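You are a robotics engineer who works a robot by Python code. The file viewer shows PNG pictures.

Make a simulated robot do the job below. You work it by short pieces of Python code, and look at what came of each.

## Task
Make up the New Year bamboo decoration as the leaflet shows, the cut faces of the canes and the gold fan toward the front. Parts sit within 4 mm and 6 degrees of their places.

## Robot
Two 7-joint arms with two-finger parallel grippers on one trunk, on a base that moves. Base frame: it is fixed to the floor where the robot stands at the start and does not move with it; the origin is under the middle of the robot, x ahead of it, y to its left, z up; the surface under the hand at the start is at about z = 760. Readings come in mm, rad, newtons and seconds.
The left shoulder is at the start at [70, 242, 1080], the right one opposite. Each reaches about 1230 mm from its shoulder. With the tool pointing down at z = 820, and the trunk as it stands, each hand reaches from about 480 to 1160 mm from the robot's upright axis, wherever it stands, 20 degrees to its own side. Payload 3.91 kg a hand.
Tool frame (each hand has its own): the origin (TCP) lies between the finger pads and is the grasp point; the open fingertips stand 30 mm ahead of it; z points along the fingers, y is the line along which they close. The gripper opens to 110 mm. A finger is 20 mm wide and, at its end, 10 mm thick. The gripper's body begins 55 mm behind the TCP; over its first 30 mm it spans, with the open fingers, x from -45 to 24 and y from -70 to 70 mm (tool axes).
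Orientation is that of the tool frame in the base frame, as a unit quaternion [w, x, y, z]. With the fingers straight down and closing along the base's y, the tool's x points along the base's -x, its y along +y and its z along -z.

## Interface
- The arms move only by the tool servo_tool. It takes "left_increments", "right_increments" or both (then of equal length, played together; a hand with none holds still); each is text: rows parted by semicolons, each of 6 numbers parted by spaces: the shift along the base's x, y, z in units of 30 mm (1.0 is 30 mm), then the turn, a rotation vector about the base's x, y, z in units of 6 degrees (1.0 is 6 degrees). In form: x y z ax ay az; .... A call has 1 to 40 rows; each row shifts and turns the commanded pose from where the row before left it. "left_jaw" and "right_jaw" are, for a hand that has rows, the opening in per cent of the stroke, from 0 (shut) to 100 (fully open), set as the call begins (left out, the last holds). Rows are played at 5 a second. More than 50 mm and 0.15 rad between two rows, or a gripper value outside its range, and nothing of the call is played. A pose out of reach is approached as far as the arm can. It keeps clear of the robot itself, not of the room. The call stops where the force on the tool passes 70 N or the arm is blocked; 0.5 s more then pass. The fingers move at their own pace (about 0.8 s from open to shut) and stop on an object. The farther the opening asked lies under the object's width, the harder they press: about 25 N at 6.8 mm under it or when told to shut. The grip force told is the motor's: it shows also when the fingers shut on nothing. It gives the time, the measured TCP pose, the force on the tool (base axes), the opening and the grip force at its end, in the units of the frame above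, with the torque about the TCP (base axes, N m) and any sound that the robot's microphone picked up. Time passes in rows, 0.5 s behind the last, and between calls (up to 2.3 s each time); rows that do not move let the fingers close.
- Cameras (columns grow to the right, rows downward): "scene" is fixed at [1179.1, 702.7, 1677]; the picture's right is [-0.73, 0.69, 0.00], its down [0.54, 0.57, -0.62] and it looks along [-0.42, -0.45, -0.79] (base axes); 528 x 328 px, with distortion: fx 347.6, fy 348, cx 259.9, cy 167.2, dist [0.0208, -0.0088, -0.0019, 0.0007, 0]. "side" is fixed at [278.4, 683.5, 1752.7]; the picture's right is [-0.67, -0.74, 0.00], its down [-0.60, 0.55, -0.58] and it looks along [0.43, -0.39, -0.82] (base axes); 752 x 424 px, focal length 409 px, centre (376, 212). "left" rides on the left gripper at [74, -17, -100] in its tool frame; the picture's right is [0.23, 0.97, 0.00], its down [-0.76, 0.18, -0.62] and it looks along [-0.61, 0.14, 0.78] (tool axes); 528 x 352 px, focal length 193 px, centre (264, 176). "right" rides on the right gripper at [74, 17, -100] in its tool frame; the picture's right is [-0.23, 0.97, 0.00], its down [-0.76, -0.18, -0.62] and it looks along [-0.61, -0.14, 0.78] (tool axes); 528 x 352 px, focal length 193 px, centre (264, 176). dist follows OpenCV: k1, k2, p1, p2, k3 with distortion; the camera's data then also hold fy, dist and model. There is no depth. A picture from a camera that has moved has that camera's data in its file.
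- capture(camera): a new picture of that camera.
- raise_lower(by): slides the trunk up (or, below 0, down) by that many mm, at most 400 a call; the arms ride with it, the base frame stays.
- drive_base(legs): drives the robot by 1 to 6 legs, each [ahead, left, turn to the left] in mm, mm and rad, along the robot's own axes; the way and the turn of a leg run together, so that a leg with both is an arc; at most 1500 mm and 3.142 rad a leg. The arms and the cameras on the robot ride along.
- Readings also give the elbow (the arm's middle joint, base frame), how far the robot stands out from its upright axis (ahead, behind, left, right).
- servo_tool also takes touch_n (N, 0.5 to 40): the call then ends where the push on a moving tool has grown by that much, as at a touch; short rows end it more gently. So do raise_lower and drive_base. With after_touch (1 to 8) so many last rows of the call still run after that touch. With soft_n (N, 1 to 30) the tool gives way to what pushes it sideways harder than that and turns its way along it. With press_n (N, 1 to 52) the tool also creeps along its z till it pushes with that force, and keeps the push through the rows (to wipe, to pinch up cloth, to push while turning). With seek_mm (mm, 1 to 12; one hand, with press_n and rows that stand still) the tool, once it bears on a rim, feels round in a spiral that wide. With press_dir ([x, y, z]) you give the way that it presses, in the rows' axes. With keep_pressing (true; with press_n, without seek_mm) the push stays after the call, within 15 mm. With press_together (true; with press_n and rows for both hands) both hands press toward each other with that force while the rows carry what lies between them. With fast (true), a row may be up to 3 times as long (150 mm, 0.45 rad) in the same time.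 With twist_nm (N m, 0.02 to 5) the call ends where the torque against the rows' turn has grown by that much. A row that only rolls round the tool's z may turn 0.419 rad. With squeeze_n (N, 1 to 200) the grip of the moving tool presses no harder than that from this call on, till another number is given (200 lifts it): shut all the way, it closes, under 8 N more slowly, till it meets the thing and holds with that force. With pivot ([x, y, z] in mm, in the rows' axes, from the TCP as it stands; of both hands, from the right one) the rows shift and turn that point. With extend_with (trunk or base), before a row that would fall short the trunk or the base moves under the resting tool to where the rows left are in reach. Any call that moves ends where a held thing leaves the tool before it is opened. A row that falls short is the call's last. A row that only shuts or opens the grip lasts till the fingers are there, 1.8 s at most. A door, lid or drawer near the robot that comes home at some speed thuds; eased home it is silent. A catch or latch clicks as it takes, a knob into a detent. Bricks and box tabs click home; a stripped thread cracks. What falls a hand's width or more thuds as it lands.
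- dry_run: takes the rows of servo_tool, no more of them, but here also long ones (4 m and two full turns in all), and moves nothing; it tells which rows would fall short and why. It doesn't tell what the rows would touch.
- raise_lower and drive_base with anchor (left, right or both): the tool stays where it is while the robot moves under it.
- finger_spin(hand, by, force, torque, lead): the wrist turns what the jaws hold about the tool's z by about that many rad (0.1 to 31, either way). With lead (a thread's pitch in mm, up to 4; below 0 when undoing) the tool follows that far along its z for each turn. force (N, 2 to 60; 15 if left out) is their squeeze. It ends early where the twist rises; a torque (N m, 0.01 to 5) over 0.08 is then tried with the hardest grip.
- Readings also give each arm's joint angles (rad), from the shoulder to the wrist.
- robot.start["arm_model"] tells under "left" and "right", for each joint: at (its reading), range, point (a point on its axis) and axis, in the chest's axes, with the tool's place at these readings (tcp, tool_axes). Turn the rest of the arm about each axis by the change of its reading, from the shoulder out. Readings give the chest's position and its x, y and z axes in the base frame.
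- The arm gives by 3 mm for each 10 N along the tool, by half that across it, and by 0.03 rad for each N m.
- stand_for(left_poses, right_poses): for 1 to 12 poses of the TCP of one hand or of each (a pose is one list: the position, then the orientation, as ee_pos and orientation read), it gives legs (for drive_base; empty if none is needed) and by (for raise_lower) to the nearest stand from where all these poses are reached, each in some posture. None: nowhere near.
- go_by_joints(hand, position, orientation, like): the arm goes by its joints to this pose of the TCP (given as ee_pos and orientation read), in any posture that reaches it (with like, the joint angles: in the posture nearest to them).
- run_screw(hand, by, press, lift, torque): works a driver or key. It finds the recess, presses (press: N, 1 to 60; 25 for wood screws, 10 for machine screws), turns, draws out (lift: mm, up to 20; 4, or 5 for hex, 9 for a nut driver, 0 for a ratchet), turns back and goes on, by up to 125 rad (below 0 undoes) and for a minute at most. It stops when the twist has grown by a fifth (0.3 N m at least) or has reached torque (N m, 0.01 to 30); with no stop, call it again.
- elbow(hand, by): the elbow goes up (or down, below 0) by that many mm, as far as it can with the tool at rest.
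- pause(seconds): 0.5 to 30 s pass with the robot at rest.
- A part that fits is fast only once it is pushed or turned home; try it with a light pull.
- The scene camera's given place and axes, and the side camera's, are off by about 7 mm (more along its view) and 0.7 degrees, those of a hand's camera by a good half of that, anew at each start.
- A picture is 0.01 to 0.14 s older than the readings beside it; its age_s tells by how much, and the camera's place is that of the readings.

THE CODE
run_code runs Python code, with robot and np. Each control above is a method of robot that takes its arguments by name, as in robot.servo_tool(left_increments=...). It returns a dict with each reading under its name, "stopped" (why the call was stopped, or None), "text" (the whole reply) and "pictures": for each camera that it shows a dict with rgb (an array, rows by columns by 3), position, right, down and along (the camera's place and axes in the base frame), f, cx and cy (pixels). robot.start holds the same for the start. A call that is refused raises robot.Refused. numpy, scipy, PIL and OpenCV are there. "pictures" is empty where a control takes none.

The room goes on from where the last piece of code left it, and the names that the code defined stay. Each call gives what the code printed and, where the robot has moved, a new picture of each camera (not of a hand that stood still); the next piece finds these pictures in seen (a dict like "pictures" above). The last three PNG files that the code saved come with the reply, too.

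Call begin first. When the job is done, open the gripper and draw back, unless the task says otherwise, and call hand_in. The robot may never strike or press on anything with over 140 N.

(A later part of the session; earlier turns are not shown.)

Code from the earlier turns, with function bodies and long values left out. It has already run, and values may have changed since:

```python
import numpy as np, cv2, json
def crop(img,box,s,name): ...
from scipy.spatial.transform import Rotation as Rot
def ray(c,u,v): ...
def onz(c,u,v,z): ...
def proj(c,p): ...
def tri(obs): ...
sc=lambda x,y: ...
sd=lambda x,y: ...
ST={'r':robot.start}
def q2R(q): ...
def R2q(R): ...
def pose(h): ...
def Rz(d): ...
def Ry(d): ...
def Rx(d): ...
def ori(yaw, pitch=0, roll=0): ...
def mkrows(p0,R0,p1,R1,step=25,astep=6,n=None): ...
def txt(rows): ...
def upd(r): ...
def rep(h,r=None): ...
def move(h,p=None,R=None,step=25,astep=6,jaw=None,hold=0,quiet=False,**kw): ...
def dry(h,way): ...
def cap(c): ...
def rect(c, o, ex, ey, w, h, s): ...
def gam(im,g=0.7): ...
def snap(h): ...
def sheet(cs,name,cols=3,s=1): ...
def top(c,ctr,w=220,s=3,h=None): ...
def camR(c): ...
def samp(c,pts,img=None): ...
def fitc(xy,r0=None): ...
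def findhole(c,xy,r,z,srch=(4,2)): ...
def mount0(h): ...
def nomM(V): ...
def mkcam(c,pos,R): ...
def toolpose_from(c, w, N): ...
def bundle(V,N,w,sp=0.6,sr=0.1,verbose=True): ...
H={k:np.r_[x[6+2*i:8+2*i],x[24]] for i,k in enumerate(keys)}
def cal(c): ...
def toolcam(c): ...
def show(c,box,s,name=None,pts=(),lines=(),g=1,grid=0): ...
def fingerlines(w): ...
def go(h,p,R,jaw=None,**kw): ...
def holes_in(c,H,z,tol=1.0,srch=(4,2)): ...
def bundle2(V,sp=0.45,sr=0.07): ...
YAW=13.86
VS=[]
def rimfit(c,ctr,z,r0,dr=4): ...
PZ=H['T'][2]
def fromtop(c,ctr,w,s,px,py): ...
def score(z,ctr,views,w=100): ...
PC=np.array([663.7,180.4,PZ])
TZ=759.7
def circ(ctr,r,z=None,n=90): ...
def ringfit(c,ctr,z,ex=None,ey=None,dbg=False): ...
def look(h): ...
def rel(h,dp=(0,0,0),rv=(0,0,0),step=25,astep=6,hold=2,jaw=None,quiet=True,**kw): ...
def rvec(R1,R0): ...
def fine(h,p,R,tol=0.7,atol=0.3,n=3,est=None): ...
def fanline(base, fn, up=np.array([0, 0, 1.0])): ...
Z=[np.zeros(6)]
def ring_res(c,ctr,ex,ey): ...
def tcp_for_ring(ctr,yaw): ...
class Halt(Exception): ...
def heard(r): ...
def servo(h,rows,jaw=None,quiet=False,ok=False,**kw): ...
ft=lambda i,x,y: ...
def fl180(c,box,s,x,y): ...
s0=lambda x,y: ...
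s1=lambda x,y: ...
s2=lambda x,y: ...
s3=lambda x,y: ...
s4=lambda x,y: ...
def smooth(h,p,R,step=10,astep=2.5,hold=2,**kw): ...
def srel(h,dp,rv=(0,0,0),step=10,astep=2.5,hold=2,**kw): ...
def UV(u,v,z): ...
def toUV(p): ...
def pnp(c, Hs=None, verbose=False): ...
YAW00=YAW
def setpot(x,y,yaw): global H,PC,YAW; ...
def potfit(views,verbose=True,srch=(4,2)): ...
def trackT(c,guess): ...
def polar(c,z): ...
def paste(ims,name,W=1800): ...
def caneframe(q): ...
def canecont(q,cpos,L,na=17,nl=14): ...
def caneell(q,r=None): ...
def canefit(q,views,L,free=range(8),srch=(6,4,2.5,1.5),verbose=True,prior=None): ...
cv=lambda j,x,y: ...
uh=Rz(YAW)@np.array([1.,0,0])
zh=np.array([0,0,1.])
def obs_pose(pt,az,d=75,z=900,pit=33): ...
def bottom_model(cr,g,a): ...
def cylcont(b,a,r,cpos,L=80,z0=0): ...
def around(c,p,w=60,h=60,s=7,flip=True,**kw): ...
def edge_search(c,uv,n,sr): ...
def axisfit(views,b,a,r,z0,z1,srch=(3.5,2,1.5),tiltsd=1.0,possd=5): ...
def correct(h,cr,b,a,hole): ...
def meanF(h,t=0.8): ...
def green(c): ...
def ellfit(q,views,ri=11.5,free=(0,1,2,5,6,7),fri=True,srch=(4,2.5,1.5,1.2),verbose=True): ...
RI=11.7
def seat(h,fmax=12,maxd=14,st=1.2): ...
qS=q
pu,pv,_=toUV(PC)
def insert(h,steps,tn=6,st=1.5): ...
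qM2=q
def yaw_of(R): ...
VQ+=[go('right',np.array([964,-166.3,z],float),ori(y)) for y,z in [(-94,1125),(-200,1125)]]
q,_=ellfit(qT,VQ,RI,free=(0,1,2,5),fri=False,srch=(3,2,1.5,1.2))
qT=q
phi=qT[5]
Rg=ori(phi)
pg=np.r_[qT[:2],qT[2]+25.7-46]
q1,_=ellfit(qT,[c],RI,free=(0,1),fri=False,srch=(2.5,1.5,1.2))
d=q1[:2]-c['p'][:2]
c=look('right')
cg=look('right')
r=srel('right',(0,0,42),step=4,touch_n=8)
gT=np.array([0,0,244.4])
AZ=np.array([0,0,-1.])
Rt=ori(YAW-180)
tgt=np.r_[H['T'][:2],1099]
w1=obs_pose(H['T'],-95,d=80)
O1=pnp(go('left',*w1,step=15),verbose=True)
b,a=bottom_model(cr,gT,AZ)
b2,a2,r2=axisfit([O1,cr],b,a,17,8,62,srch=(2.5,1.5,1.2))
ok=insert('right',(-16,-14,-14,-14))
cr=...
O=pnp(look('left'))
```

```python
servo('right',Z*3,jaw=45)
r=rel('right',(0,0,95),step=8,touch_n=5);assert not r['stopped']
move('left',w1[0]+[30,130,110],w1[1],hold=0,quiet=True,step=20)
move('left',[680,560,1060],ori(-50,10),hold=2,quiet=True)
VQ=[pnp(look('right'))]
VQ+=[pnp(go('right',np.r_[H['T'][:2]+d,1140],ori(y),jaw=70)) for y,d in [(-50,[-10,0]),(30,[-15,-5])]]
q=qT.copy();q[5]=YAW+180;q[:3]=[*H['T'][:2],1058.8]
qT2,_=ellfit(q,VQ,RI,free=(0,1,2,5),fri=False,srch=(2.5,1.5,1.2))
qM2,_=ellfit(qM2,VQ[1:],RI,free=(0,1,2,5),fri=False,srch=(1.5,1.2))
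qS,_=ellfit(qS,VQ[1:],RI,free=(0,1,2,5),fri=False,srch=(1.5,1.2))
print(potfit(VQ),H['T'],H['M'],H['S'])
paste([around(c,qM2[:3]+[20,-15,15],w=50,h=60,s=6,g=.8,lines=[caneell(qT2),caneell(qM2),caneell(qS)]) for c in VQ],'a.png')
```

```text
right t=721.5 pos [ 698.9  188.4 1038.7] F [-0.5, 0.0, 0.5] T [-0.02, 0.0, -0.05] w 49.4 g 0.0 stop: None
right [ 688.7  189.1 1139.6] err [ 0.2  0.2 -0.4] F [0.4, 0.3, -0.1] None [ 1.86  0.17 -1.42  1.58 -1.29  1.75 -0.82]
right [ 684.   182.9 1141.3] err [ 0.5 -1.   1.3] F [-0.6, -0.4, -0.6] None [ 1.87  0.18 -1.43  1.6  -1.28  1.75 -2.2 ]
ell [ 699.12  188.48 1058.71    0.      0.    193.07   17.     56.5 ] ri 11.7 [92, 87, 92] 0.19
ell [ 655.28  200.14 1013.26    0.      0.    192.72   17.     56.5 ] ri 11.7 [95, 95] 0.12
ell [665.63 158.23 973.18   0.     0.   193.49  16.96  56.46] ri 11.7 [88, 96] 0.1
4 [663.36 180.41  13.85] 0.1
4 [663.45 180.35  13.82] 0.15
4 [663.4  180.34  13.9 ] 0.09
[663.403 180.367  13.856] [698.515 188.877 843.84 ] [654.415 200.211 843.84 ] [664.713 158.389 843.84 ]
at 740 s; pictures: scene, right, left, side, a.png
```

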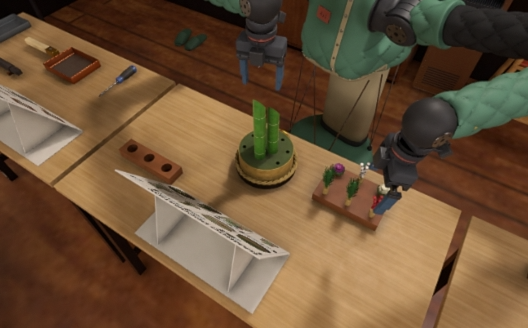

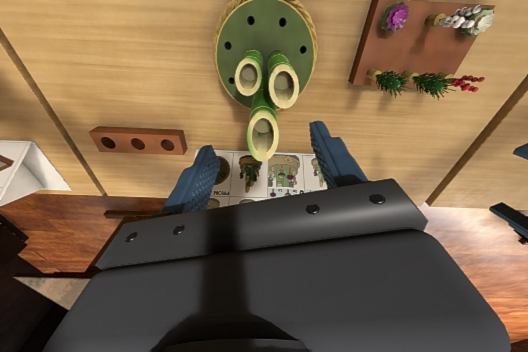

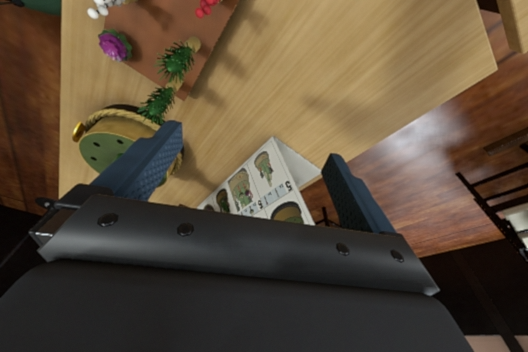

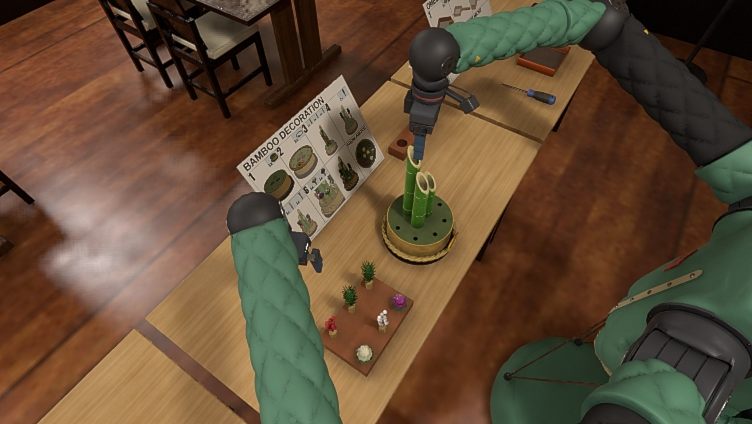

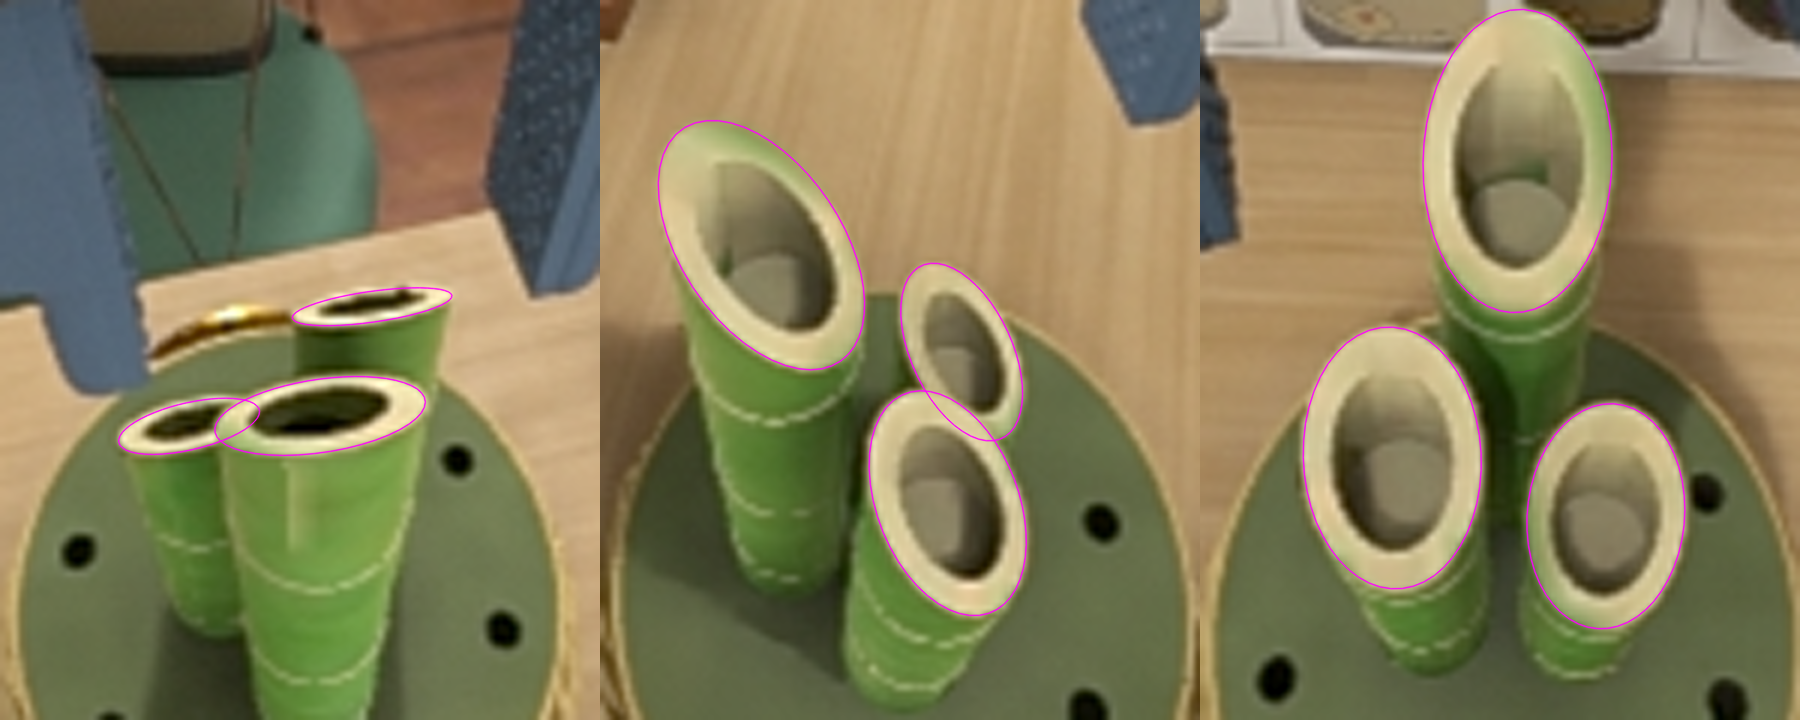

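```python
def boxpts(x,y,z,st=7):
    g=[np.linspace(a,b,max(2,int(abs(b-a)/st)+1)) for a,b in (x,y,z)]
    P_=np.stack(np.meshgrid(*g,indexing='ij'),-1)
    m=np.zeros(P_.shape[:3],bool);m[[0,-1]]=1;m[:,[0,-1]]=1;m[:,:,[0,-1]]=1
    return P_[m]
def handpts(h,w):
    s=1 if h=='right' else -1;D={}
    D['finger']=np.vstack([boxpts((-10,10),(k*w/2,k*(w/2+10)),(2,30),3.5) for k in (1,-1)]+[boxpts((-10,10),(k*w/2,k*(w/2+14.5)),(-55,2),4) for k in (1,-1)])
    D['body']=np.vstack([boxpts((-45,24),(-70,70),(-85,-55)),boxpts((-48,35),(-72,72),(-130,-85))])
    D['cam']=np.vstack([boxpts((56,102),(s*19-23,s*19+23),(-130,-84)),boxpts((35,100),(s*19-15,s*19+15),(-150,-125))])
    u=np.random.RandomState(0).normal(size=(500,3));u/=np.linalg.norm(u,axis=1)[:,None]
    D['wrist']=u*60+[0,0,-190]
    return D
SP={'pineA':np.array([624.7,403.1,789.6]),'pineB':np.array([606.6,475.7,789.6]),'berry':np.array([588.7,548.3,789.6]),'plum':np.array([519.4,454.1,789.6]),'pcab':np.array([537.5,381.6,789.6]),'wcab':np.array([501.5,526.7,789.6])}
WHERE={k:v.copy() for k,v in SP.items()}
def dcyl(P_,c,r,z0,z1):
    a=np.hypot(P_[:,0]-c[0],P_[:,1]-c[1])-r;b=np.maximum(z0-P_[:,2],P_[:,2]-z1)
    return np.where((a>0)&(b>0),np.hypot(a,b),np.maximum(a,b))
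def dbox(P_,lo,hi):
    Q_=P_@Rz(YAW00);d=np.maximum(np.array(lo)-Q_,Q_-np.array(hi))
    return np.linalg.norm(np.maximum(d,0),axis=1)+np.minimum(d.max(1),0)
def dsprig(P_,k,c):
    z=c[2]
    if 'pine' in k: return np.minimum(dcyl(P_,c,9,z,z+30),dcyl(P_,c,22,z+42,z+125))
    if 'cab' in k: return dcyl(P_,c,22,z,z+36)
    return np.minimum(dcyl(P_,c,9,z,z+30),dcyl(P_,c,18,z+32,z+100))
def dists(P_):
    D={'table':P_[:,2]-TZ,'pot':dcyl(P_,PC,90,TZ,PZ),'ring':dcyl(P_,PC,107,TZ,794),'fan':dbox(P_,(pu-107,pv-33,790),(pu-102,pv+33,830)),'rack':dbox(P_,(589,212,TZ),(727,421,789.6))}
    for k,t in (('T',1085),('M',1040),('S',1000)): D['cane'+k]=dcyl(P_,H[k],17,PZ,t)
    Q_=P_@Rz(YAW00);s=np.clip((Q_[:,0]-922)*.5+(Q_[:,2]-762)*.866,0,297)
    D['leaflet']=np.sqrt((Q_[:,0]-922-.5*s)**2+(Q_[:,2]-762-.866*s)**2+np.maximum(np.maximum(-182-Q_[:,1],Q_[:,1]-245),0)**2)
    for k,c in WHERE.items():
        if c is not None: D[k]=dsprig(P_,k,c)
    return D
def clear(h,way,w,skip=(),start=None,lim=25,carry=None):
    HP=handpts(h,w);out={}
    if carry is not None: HP['load']=carry
    poses=[];way=list(way)
    p0,R0=start if start is not None else way[0]
    for p,R in way:
        n=int(max(1,np.linalg.norm(np.array(p)-p0)/10,np.linalg.norm(rvec(R,R0))/3));rv=rvec(R,R0)
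        poses+=[(p0+(np.array(p)-p0)*t,Rot.from_rotvec(rv*t,degrees=True).as_matrix()@R0) for t in np.linspace(0,1,n+1)]
        p0,R0=np.array(p,float),R
    for p,R in poses:
        for part,pts in HP.items():
            for k,d in dists(pts@R.T+p).items():
                if (part,k) in skip or k in skip: continue
                m=d.min()
                if m<lim and m<out.get((part,k),1e9): out[(part,k)]=round(float(m),1)
    return dict(sorted(out.items(),key=lambda t:t[1]))
def grasp_pose(base,theta,al,d=21,hz=18.5):
    R=ori(YAW00+theta,al);G=np.array(base)+[0,0,hz];return G-d*R[:,2],R
for th in (40,50,55,60):
    for al in (50,55):
        print('pickA',th,al,clear('right',[grasp_pose(SP['pineA'],th,al)],30))
for th in (40,50,65): print('placeR',th,clear('right',[grasp_pose(H['pineR'],th,52)],30))
for th in (-180,-150,-130): print('pickB',th,clear('left',[grasp_pose(SP['pineB'],th,52)],30,skip=['pineA']))
for th in (-150,-120,-100): print('placeL',th,clear('left',[grasp_pose(H['pineL'],th,52)],30,skip=['pineA','pineB']))
```

```text
pickA 40 50 {('finger', 'pineA'): -1.2, ('finger', 'rack'): 5.1, ('body', 'pineA'): 7.3, ('body', 'pcab'): 13.0, ('body', 'pot'): 16.2, ('finger', 'pcab'): 16.4}
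pickA 40 55 {('finger', 'pineA'): 0.3, ('finger', 'rack'): 5.1, ('body', 'pcab'): 6.4, ('body', 'pot'): 9.6, ('finger', 'pcab'): 12.8, ('body', 'pineA'): 14.4}
pickA 50 50 {('finger', 'pineA'): -1.2, ('finger', 'rack'): 5.1, ('body', 'pineA'): 7.3, ('body', 'pot'): 11.4, ('body', 'pcab'): 13.0, ('finger', 'pcab'): 20.6}
pickA 50 55 {('finger', 'pineA'): 0.3, ('body', 'pot'): 2.8, ('finger', 'rack'): 5.1, ('body', 'pcab'): 6.4, ('body', 'pineA'): 14.4, ('finger', 'pcab'): 18.9, ('cam', 'ring'): 23.7}
pickA 55 50 {('finger', 'pineA'): -1.2, ('finger', 'rack'): 5.1, ('body', 'pineA'): 7.3, ('body', 'pot'): 11.7, ('body', 'pcab'): 13.0, ('cam', 'ring'): 15.5, ('cam', 'pot'): 23.1, ('finger', 'pcab'): 23.5}
pickA 55 55 {('finger', 'pineA'): 0.3, ('body', 'pot'): 2.3, ('finger', 'rack'): 5.1, ('body', 'pcab'): 7.0, ('cam', 'ring'): 10.3, ('body', 'pineA'): 14.4, ('finger', 'pcab'): 22.6, ('cam', 'pot'): 23.0, ('wrist', 'caneM'): 24.1}
pickA 60 50 {('finger', 'pineA'): -1.2, ('finger', 'rack'): 5.1, ('cam', 'ring'): 5.3, ('body', 'pineA'): 7.3, ('cam', 'pot'): 7.6, ('wrist', 'caneM'): 11.6, ('body', 'pot'): 12.9, ('body', 'pcab'): 15.1}
pickA 60 55 {('cam', 'ring'): -0.4, ('finger', 'pineA'): 0.3, ('body', 'pot'): 4.2, ('finger', 'rack'): 5.1, ('cam', 'pot'): 7.4, ('wrist', 'caneM'): 9.8, ('body', 'pcab'): 12.0, ('body', 'pineA'): 14.4}
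placeR 40 {('finger', 'pot'): 5.1, ('finger', 'caneS'): 9.7, ('body', 'caneS'): 14.3, ('finger', 'caneT'): 19.8}
placeR 50 {('finger', 'pot'): 5.1, ('finger', 'caneS'): 12.3, ('finger', 'caneT'): 22.7, ('body', 'caneS'): 23.9}
placeR 65 {('finger', 'pot'): 5.1, ('finger', 'caneS'): 9.9}
pickB -180 {('finger', 'pineB'): -0.6, ('finger', 'rack'): 5.1, ('body', 'pineB'): 10.2, ('body', 'berry'): 14.5}
pickB -150 {('body', 'berry'): -11.3, ('finger', 'pineB'): -0.6, ('finger', 'rack'): 5.1, ('body', 'pineB'): 10.2, ('finger', 'berry'): 17.3}
pickB -130 {('body', 'berry'): -16.2, ('finger', 'pineB'): -0.6, ('finger', 'berry'): 0.6, ('finger', 'rack'): 5.1, ('body', 'pineB'): 10.2}
placeL -150 {('finger', 'pot'): 5.1, ('finger', 'caneT'): 18.0, ('finger', 'caneM'): 21.8}
placeL -120 {('finger', 'pot'): 5.1, ('finger', 'caneT'): 23.7, ('finger', 'caneM'): 24.0}
placeL -100 {('finger', 'pot'): 5.1, ('finger', 'caneM'): 17.1}
at 740 s; pictures: none, as the robot has not moved
```

```python
gp,gR=grasp_pose(SP['pineA'],45,51)
pre=gp-50*gR[:,2]
wayin=[(np.array([520,200,1140.]),ori(40,0)),(np.array([540,290,1000.]),gR),(pre+[0,0,40],gR),(pre,gR)]
print(clear('right',wayin,40,start=pose('right')))
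pp,pR=grasp_pose(H['pineR'],48,51)
wayc=[(gp,gR),(gp+[0,0,45],gR),(gp+[0,0,130],gR),(UV(560,130,950),gR),(UV(560,-130,950),pR),(pp+[0,0,60]-40*(Rz(YAW+48)@[1,0,0]),pR),(pp+[0,0,40],pR),(pp,pR)]
dry('right',wayin+wayc)
```

```text
{('finger', 'pineA'): 10.5, ('finger', 'pcab'): 17.2}
every row is in reach
at 740 s; pictures: scene, side
```

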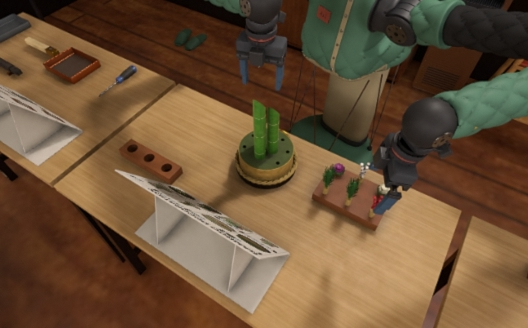

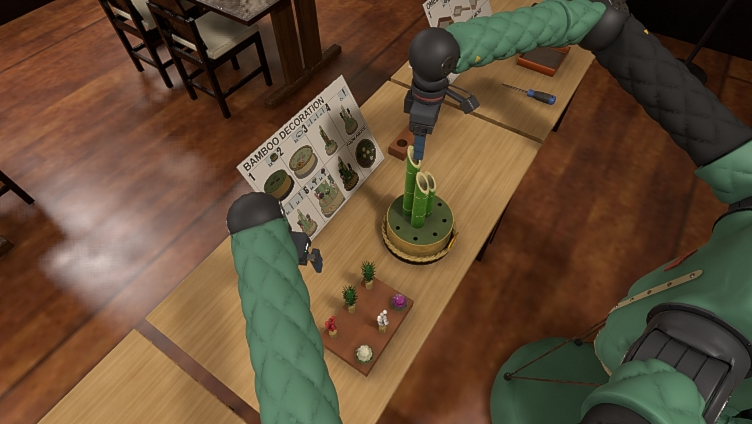

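```python
def forearm(h):
    p,R=pose(h);w=p-190*R[:,2];e=np.array(ST['r'][h+'_elbow'])
    pts=w+np.outer(np.linspace(0,1,30),e-w);D=dists(pts)
    return {k:round(float((d-np.linspace(48,65,30)).min())) for k,d in D.items() if (d-np.linspace(48,65,30)).min()<70}
for p,R in wayin:
    move('right',p,R,jaw=34,hold=2,quiet=True,step=18,astep=4);rep('right');print(ST['r']['right_elbow'],ST['r']['right_joint angles'],forearm('right'))
c=fine('right',pre,gR,n=2)
def hlines(c,base,r=8.5,L=30): 
    return [*cylcont(np.array(base),zh,r,c['position'],L),circ(np.array(base)+[0,0,L],r)]
paste([around(c,SP['pineA']+[0,0,25],w=70,h=60,g=.7,lines=hlines(c,SP['pineA']))],'a.png')
```

```text
right t=742.8 pos [ 519.2  199.8 1138.2] F [0.0, -0.2, 0.0] T [0.0, -0.01, -0.02] w 37.5 g 0.0 stop: None
[580.9, -292.3, 1246.9] [1.883, 0.166, -1.354, 1.892, -1.199, 1.705, -2.056] {}
right t=746.4 pos [ 540.   289.1 1001.9] F [-0.2, 0.0, -0.8] T [0.01, 0.0, 0.0] w 37.5 g 0.0 stop: None
[608.1, -320.6, 1107.0] [1.628, 0.209, -1.506, 2.157, -2.253, 1.107, -2.042] {}
right t=748.6 pos [594.8 357.1 891.8] F [0.4, -0.3, 1.3] T [0.0, -0.03, -0.03] w 37.5 g 0.0 stop: None
[611.2, -267.0, 1037.3] [1.494, 0.112, -1.625, 1.955, -2.424, 0.988, -2.075] {'caneM': 61, 'caneS': 63}
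right t=749.6 pos [597.4 355.3 851. ] F [-0.7, 0.2, -0.1] T [0.03, 0.0, 0.02] w 37.5 g 0.1 stop: None
[604.1, -266.4, 1008.9] [1.447, 0.113, -1.66, 1.939, -2.489, 0.965, -2.066] {'caneM': 61, 'caneS': 62}
fine right at [595.9 354.5 852.5] err [0.23 1.34 0.26] [-0.33 -0.33  0.12] it 2
at 753 s; pictures: scene, right, side, a.png
```

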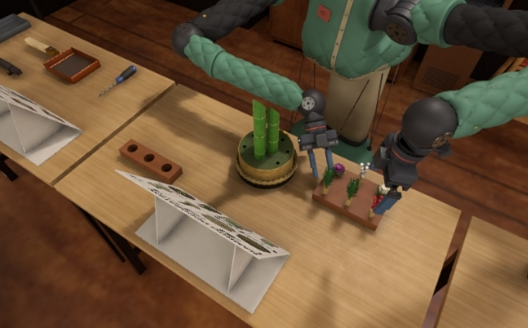

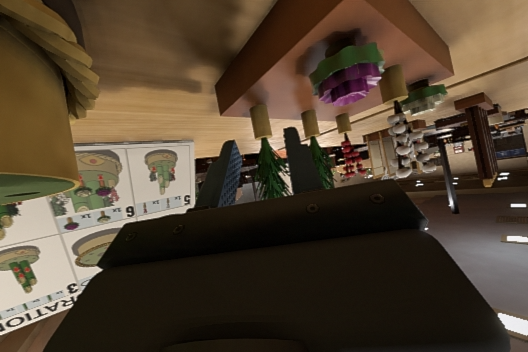

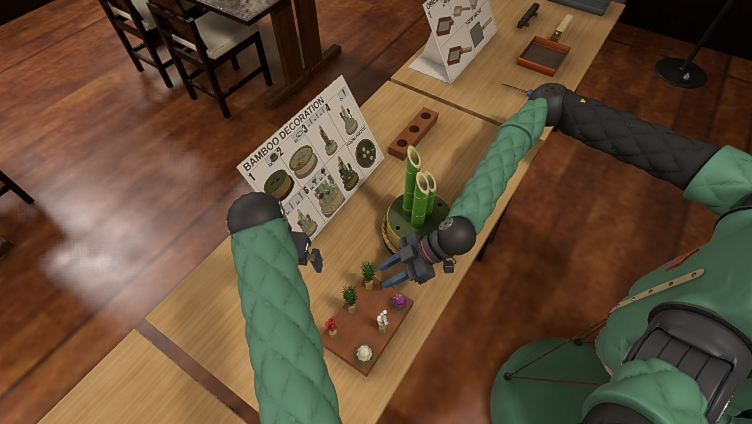

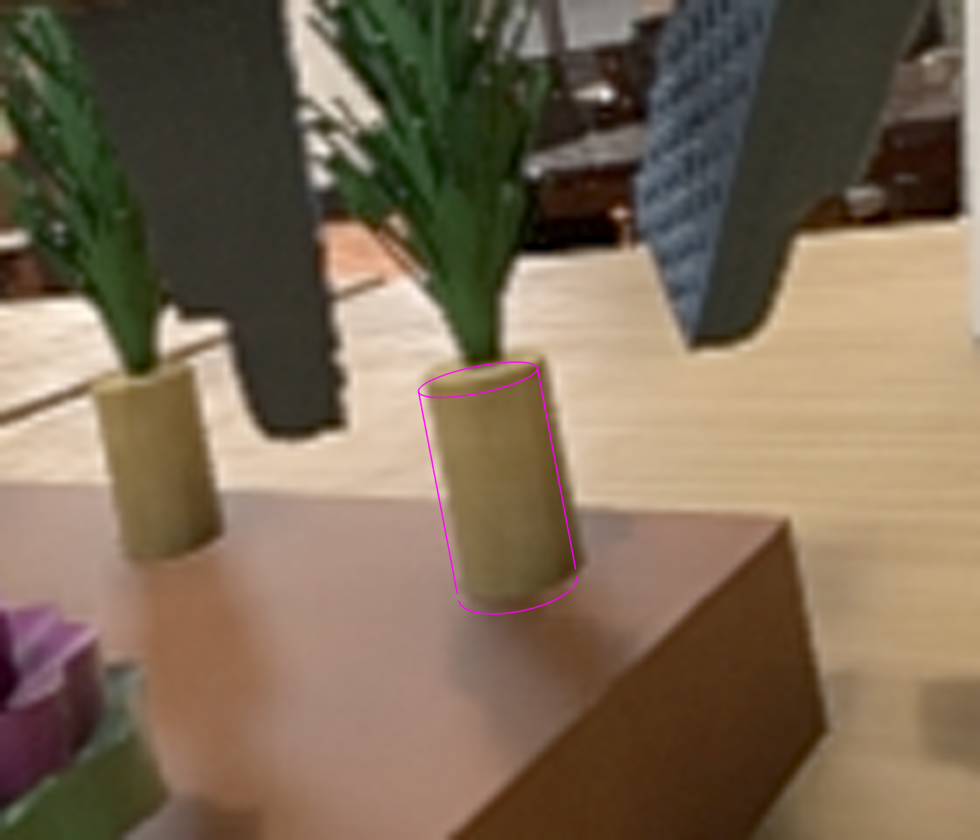

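```python
VS=[cal(c_) for c_ in VS];cA=c
for k in ('pineA','pineB','berry','plum'):
    vs=[VS[1],VS[2],VS[3],VS[4]]+([cA] if k!='berry' else [])
    b2,a2,r2=axisfit(vs,SP[k],zh,9,2,24,srch=(2,1.5,1.2),tiltsd=.3,possd=2);print(k,b2,toUV(b2),r2)
    SP[k]=b2;WHERE[k]=b2.copy()
def lateral(c,base,r=9,z0=2,z1=24):
    # handle's offset from the jaws' middle plane, along tool y
    b2,a2,r2=axisfit([c],base,zh,r,z0,z1,srch=(2.5,1.5,1.2),tiltsd=.2,possd=3)
    return (b2+[0,0,18]-c['p'])@c['R'][:,1],b2
dy,_=lateral(cA,SP['pineA']);print('dy',dy)
gp,gR=grasp_pose(SP['pineA'],45,51)
mv=gp-cA['p'];mv=mv-gR[:,1]*(mv@gR[:,1])+gR[:,1]*dy
r=rel('right',mv*.6,rvec(gR,cA['R']),step=4,touch_n=3);assert not r['stopped']
r=rel('right',mv*.4,step=3,touch_n=3);assert not r['stopped']
c=look('right');print(c['p']-gp,rvec(c['R'],gR));print(lateral(c,SP['pineA']))
paste([around(c,SP['pineA']+[0,0,25],w=70,h=60,g=.7,lines=hlines(c,SP['pineA'],9))],'a.png')
```

```text
axisfit [-0.4  -2.54 -0.09 -0.09  8.62] [5, 12, 15, 3, 28] 0.2
pineA [624.301 400.556 789.6  ] [702.019 239.514 789.6  ] 8.620722324253885
axisfit [-0.28 -1.18 -0.2   0.1  10.06] [11, 13, 14, 13, 15] 0.28
pineB [606.319 474.517 789.6  ] [702.259 315.629 789.6  ] 10.061196507551028
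axisfit [-1.01 -0.34  0.28 -0.1  10.23] [15, 22, 12, 11] 0.34
berry [587.686 547.961 789.6  ] [701.744 391.398 789.6  ] 10.234598476096718
axisfit [-0.17 -2.8   0.06 -0.06  9.99] [3, 14, 10, 18, 12] 0.27
plum [519.227 451.302 789.6  ] [612.142 313.931 789.6  ] 9.988759327268774
axisfit [ 0.39  0.38 -0.01  0.    8.6 ] [28] 0.1
dy -0.8529027473734913
[ 0.553 -0.248  1.25 ] [-0.116  0.097 -0.018]
axisfit [ 0.07  0.87 -0.04  0.04  8.57] [28] 0.1
(np.float64(0.9929501079213255), array([624.369, 401.427, 789.6  ]))
at 757 s; pictures: scene, right, side, a.png
```

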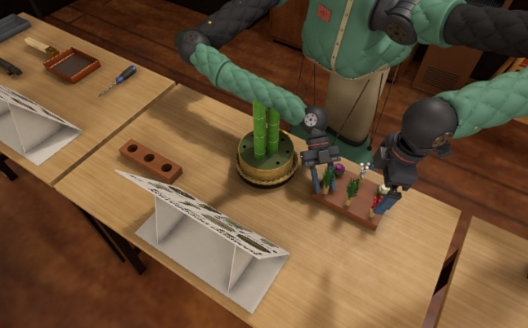

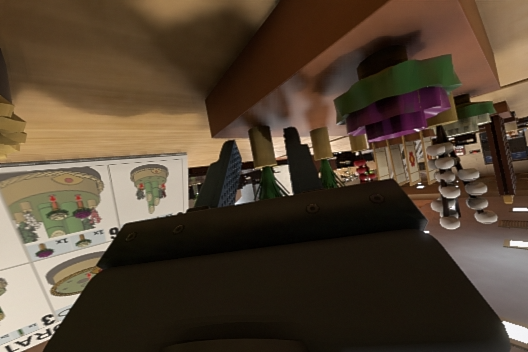

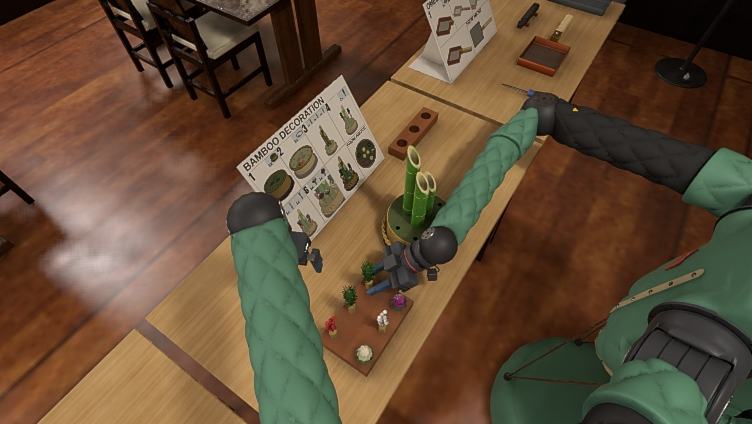

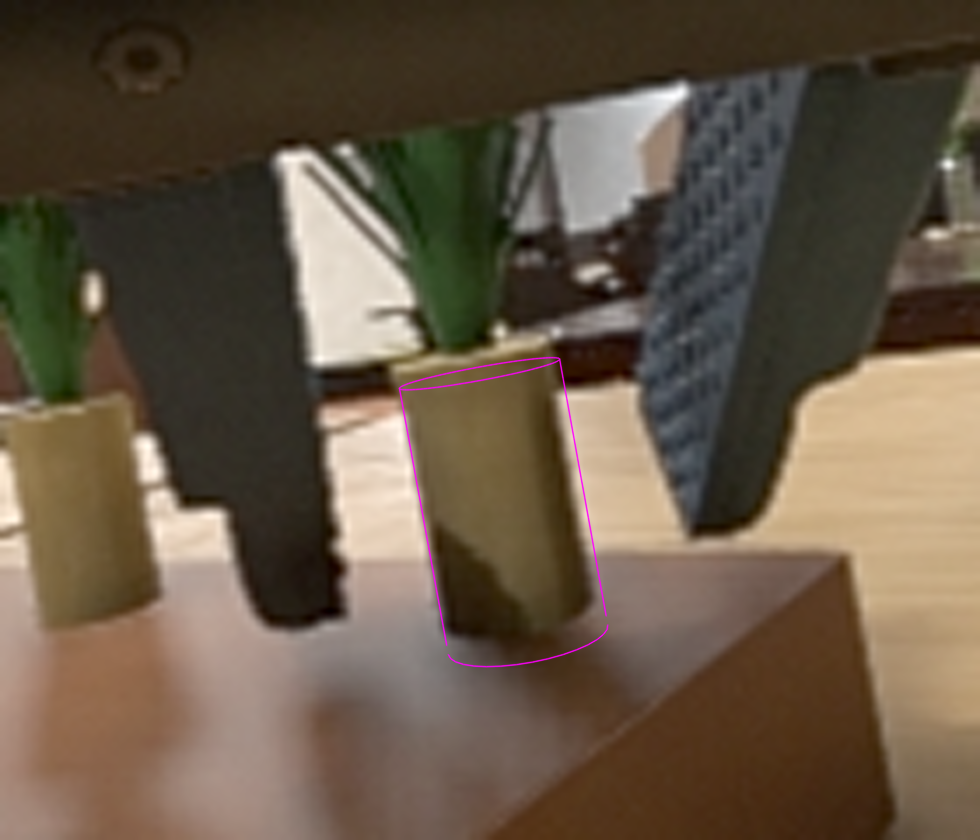

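```python
rel('right',gR[:,1]*0.9+[0,0,0.5])
servo('right',Z*2,jaw=21)
servo('right',Z*3,jaw=0)
print(meanF('right'))
cg=look('right')
r=srel('right',(0,0,42),step=4,touch_n=8);rep('right');assert not r['stopped']
c=look('right')
paste([around(cc,cc['p']+21*cc['R'][:,2]-[0,0,10],w=60,h=65,g=.7) for cc in (cg,c)],'a.png')
```

```text
right t=758.9 pos [615.9 385.6 823.1] F [-0.7, -0.9, -0.5] T [0.0, 0.0, 0.02] w 23.3 g 0.0 stop: None
right t=760.1 pos [616.2 386.6 821.4] F [-1.1, 0.8, 0.0] T [0.0, 0.03, 0.0] w 16.7 g 25.0 stop: None
(array([-0.2,  0.2,  1.1]), array([0.02, 0.01, 0.03]))
right t=764.8 pos [616.1 385.8 864.7] F [0.8, -0.6, 0.1] T [0.0, 0.0, -0.01] w 16.7 g 24.8 stop: None
at 765 s; pictures: scene, right, side, a.png
```

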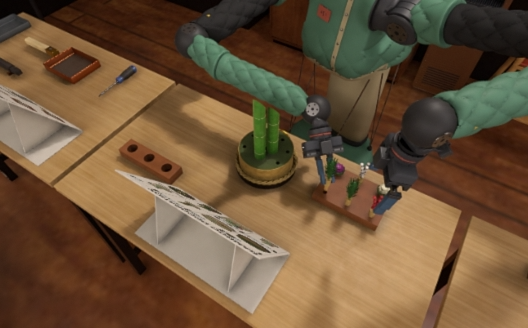

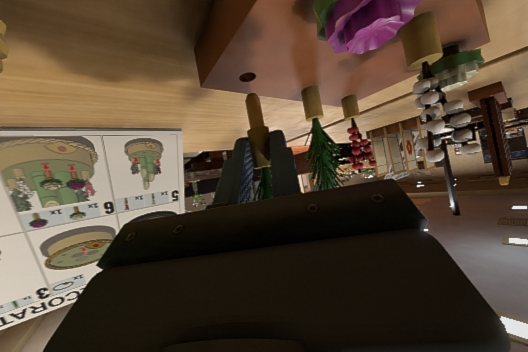

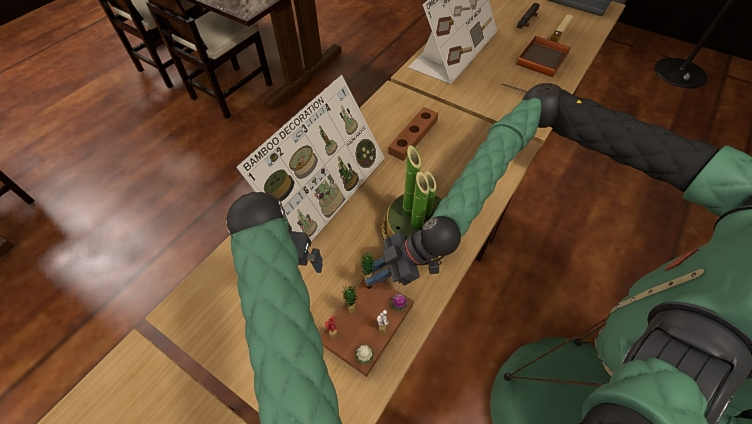

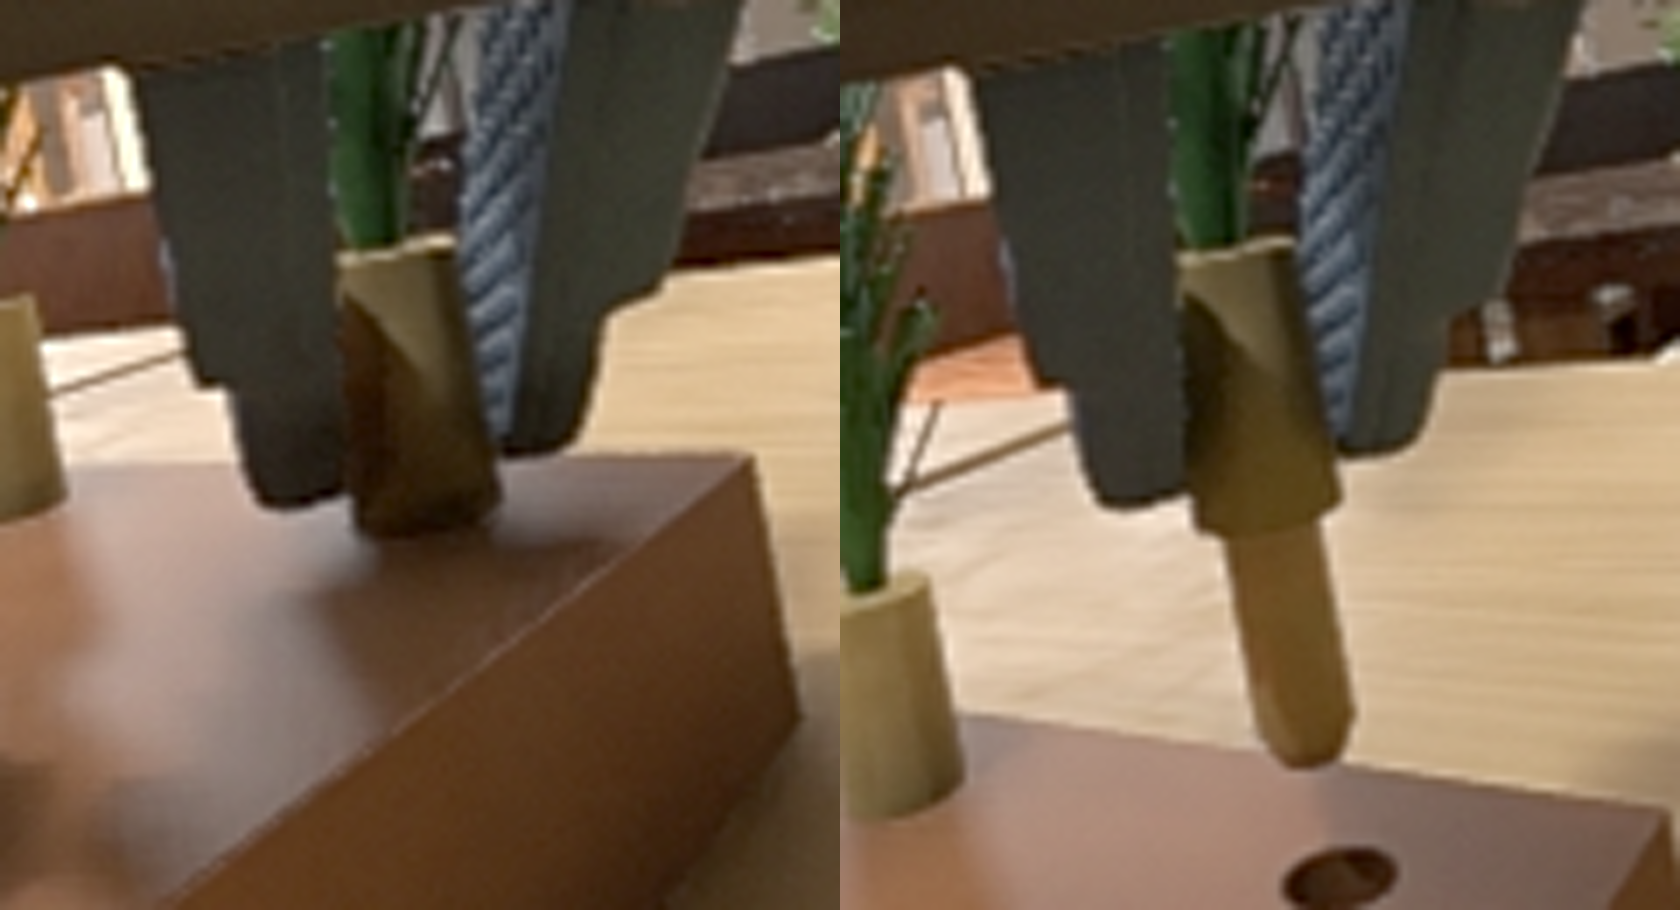

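```python
WHERE['pineA']=None
def inhand(cg,base):
    g=cg['R'].T@(np.array(base)-cg['p']);g[1]=0;a=cg['R'].T@zh;return g,a
def loadpts(g,a,kind):
    R=Rot.align_vectors([a],[zh])[0].as_matrix();o=[]
    prof={'pine':[(-26,4),(-20,6),(0,9),(30,9),(45,20),(80,22),(125,22)],'sprig':[(-26,4),(-20,6),(0,9),(28,9),(40,14),(70,18),(100,18)],'cab':[(-26,4),(0,9),(10,22),(25,20),(35,10)]}[kind]
    for z,r in prof: o.append(circ([0,0,z],r,n=16))
    return np.vstack(o)@R.T+g
gA,aA=inhand(cg,[624.5,402.3,790.8]);print(gA,aA)
def place_pose(hole,theta,al,g,dz):
    R=ori(YAW00+theta,al);return np.array(hole)+[0,0,dz]-R@g,R
pp,pR=place_pose(H['pineR'],48,51,gA,32)
ad=Rz(YAW+48)@np.array([1.,0,0])
p0=pose('right')[0]
wayc=[(p0+[0,0,65],gR),(UV(575,170,932),gR),(UV(560,-60,932),pR),(UV(620,-130,932),pR),(pp+[0,0,18]-40*ad,pR),(pp+[0,0,5],pR),(pp,pR)]
print(clear('right',wayc,17,start=pose('right'),carry=loadpts(gA,aA,'pine')))
dry('right',wayc)
for p,R in wayc:
    smooth('right',p,R,step=11,hold=1);print(ST['r']['right_ee_pos'],ST['r']['right_width'],ST['r']['right_joint angles'],forearm('right'))
cr=fine('right',pp,pR,est=lambda c:pnp(c,verbose=True),n=2)
def pinlines(c,b,a): return [*cylcont(b-21*a,a,5.6,c['position'],21),*cylcont(b,a,8.5,c['position'],30),circ(b-26*a,3)]
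b,a=bottom_model(cr,gA,aA);print(b,a)
paste([around(cr,b-15*zh,w=60,h=60,g=.7,lines=pinlines(cr,b,a)+[circ(H['pineR'],5.9)])],'a.png')
```

```text
[12.642  0.    33.343] [-0.777 -0.002 -0.63 ]
{('load', 'pot'): 6.0, ('load', 'caneS'): 16.4, ('load', 'rack'): 18.3, ('finger', 'caneS'): 18.8, ('body', 'caneS'): 22.1, ('load', 'caneT'): 24.5}
every row is in reach
[615.9, 386.9, 929.5] 16.7 [1.545, 0.061, -1.592, 1.868, -2.337, 0.974, -2.122] {'caneM': 39, 'caneS': 54}
[516.7, 303.1, 934.1] 16.7 [1.539, 0.171, -1.592, 2.173, -2.416, 1.112, -1.976] {}
[560.3, 76.8, 930.5] 16.7 [1.567, 0.682, -1.625, 2.389, -2.265, 0.862, -2.257] {}
[631.4, 21.9, 930.8] 16.7 [1.613, 0.798, -1.672, 2.283, -2.094, 0.705, -2.491] {}
[682.3, 76.3, 925.6] 16.7 [1.602, 0.668, -1.672, 2.138, -2.084, 0.689, -2.503] {}
[701.6, 110.4, 910.5] 16.7 [1.576, 0.593, -1.67, 2.066, -2.11, 0.688, -2.494] {}
[701.7, 111.0, 906.5] 16.7 [1.571, 0.593, -1.67, 2.066, -2.119, 0.688, -2.491] {}
pnp ['pineR', 'plum', 'wcab', 'pcab', 'berry'] [-1.32 -0.74  0.16  0.02  0.06  0.07] 11.0
pnp ['plum', 'wcab', 'pcab'] [-1.38 -0.7   0.19  0.01  0.04  0.05] 9.5
fine right at [700.7 110.7 906.4] err [0.51 0.14 0.25] [-0.14 -0.11 -0.02] it 1
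[709.113 126.624 875.616] [ 0.003 -0.004  1.   ]
at 786 s; pictures: scene, right, side, a.png
```

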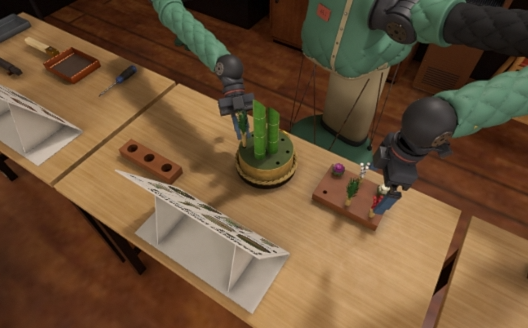

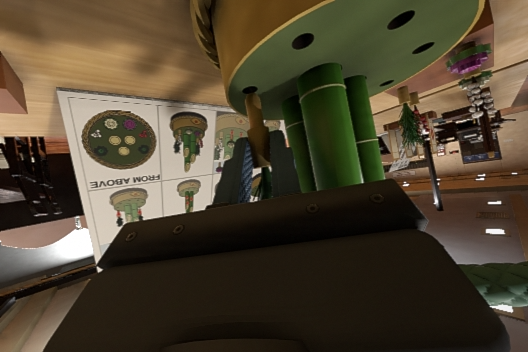

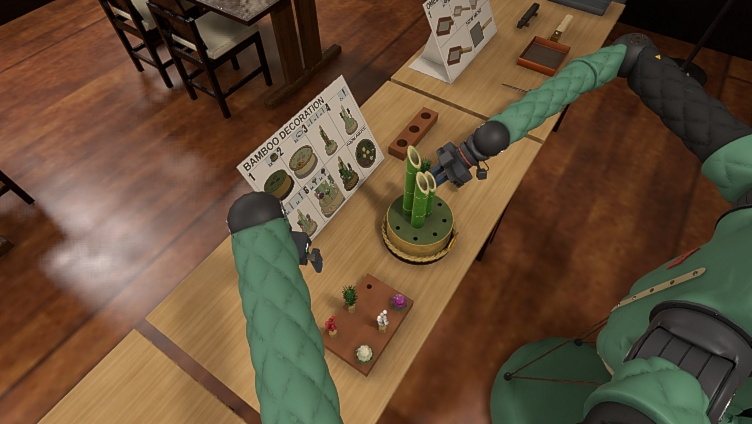

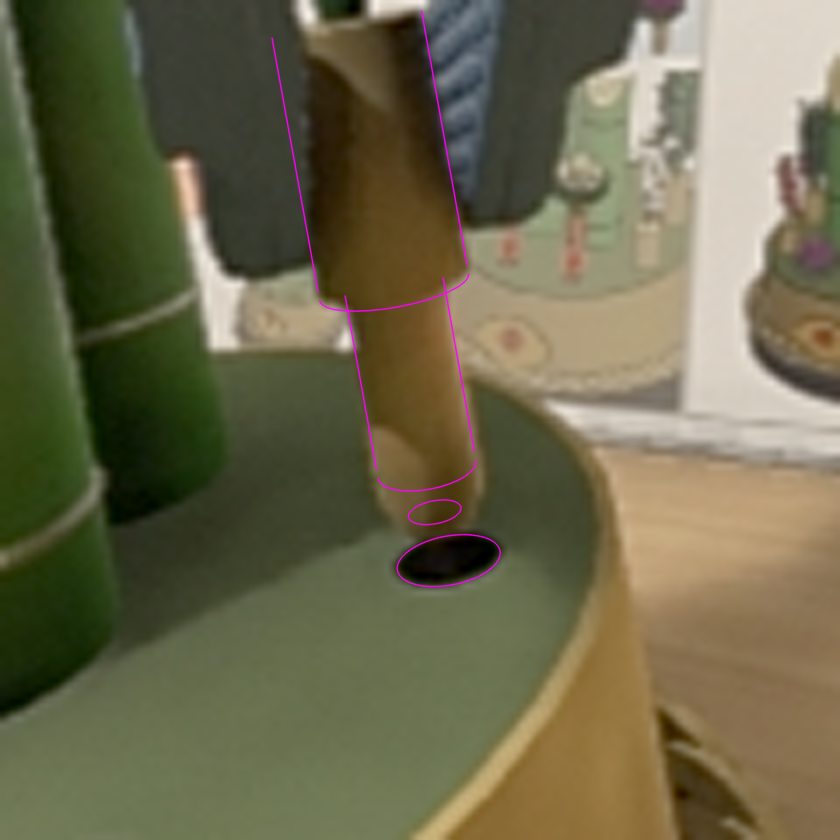

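```python
def push_in(h,total,st=3,fstop=8,comp=.25):
    d=0
    while d<total-1e-6:
        s=min(st,total-d);r=rel(h,(0,0,-s),step=1.0,hold=1);d+=s
        F,Tq=meanF(h,0.8);print('  ',round(d,1),ST['r'][h+'_ee_pos'],F,Tq)
        if np.linalg.norm(F[:2])>1.8: rel(h,np.r_[np.clip(F[:2]*comp,-1,1),0],hold=1)
        if F[2]>fstop: return False
    return True
ok=push_in('right',15)
cr=pnp(look('right'));b,a=bottom_model(cr,gA,aA);print(ok,b,a)
paste([around(cr,b-5*zh,w=60,h=60,g=.7,lines=pinlines(cr,b,a)+[circ(H['pineR'],5.9)])],'a.png')
```

```text
3 [701.3, 112.1, 903.6] [0.2 0.2 0.2] [ 0.03  0.   -0.01]
   6 [702.7, 110.9, 901.8] [-1.5  0.2 -0.5] [ 0.01 -0.05 -0.01]
   9 [702.6, 111.2, 898.5] [-1.7 -0.3 -0.8] [-0.06  0.1   0.05]
   12 [702.1, 110.6, 895.0] [-1.  -0.6  0.4] [0.   0.12 0.05]
   15 [702.4, 111.0, 892.5] [-0.9 -1.  -0.3] [-0.03  0.1   0.02]
True [709.43  125.824 861.171] [ 0.005 -0.003  1.   ]
at 795 s; pictures: scene, right, side, a.png
```

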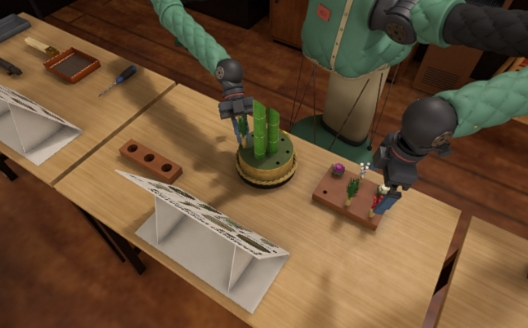

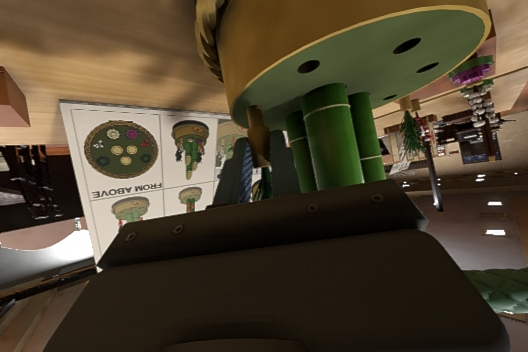

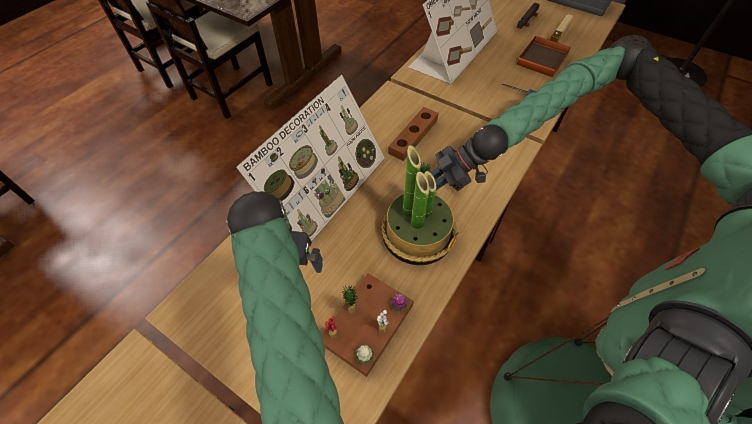

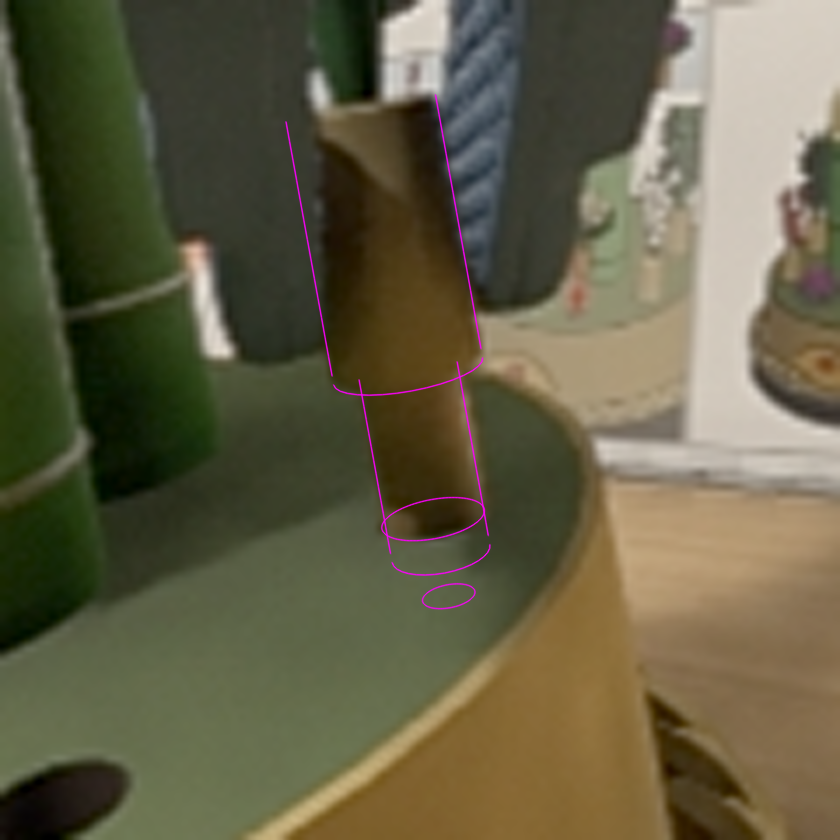

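```python
rel('right',(-0.4,-0.2,0),hold=1)
ok=push_in('right',15)
if ok: seat('right',9,maxd=10)
cr=pnp(look('right'));b,a=bottom_model(cr,gA,aA);print(ok,b,a)
paste([around(cr,b+5*zh,w=60,h=60,g=.7,lines=[circ(H['pineR'],8.5)])],'a.png')
```

```text
3 [700.4, 111.4, 888.4] [-0.4  0.1 -0.3] [0.   0.01 0.01]
   6 [702.5, 110.3, 884.7] [-3.9 -1.2  0.5] [-0.04  0.14  0.06]
   9 [702.0, 111.2, 883.6] [-0.5 -2.1  0.5] [-0.05  0.04 -0.03]
   12 [702.3, 109.9, 881.6] [-1.4  0.4  0.8] [0.01 0.06 0.02]
   15 [702.1, 110.1, 877.3] [ 0.5  0.3 -0.2] [0.01 0.   0.02]
   1.2 [701.5, 111.4, 876.3] [0.  0.  0.4] [ 0.   -0.01  0.  ]
   2.4 [701.4, 110.9, 875.8] [ 0.1 -0.1  1.9] [0.05 0.   0.04]
   3.6 [701.3, 111.1, 875.8] [ 1.1 -0.8  4.6] [ 0.06 -0.1   0.  ]
   4.8 [701.2, 111.1, 875.7] [ 0.9 -1.8  6.7] [ 0.11 -0.09 -0.05]
   6.0 [701.2, 111.0, 875.7] [-1.1  1.8 12.1] [ 0.18 -0.08  0.03]
  unloaded [1.5 0.1 1.6] [ 0.   -0.02 -0.01]
True [709.323 125.405 843.846] [ 0.002 -0.003  1.   ]
at 814 s; pictures: scene, right, side, a.png
```

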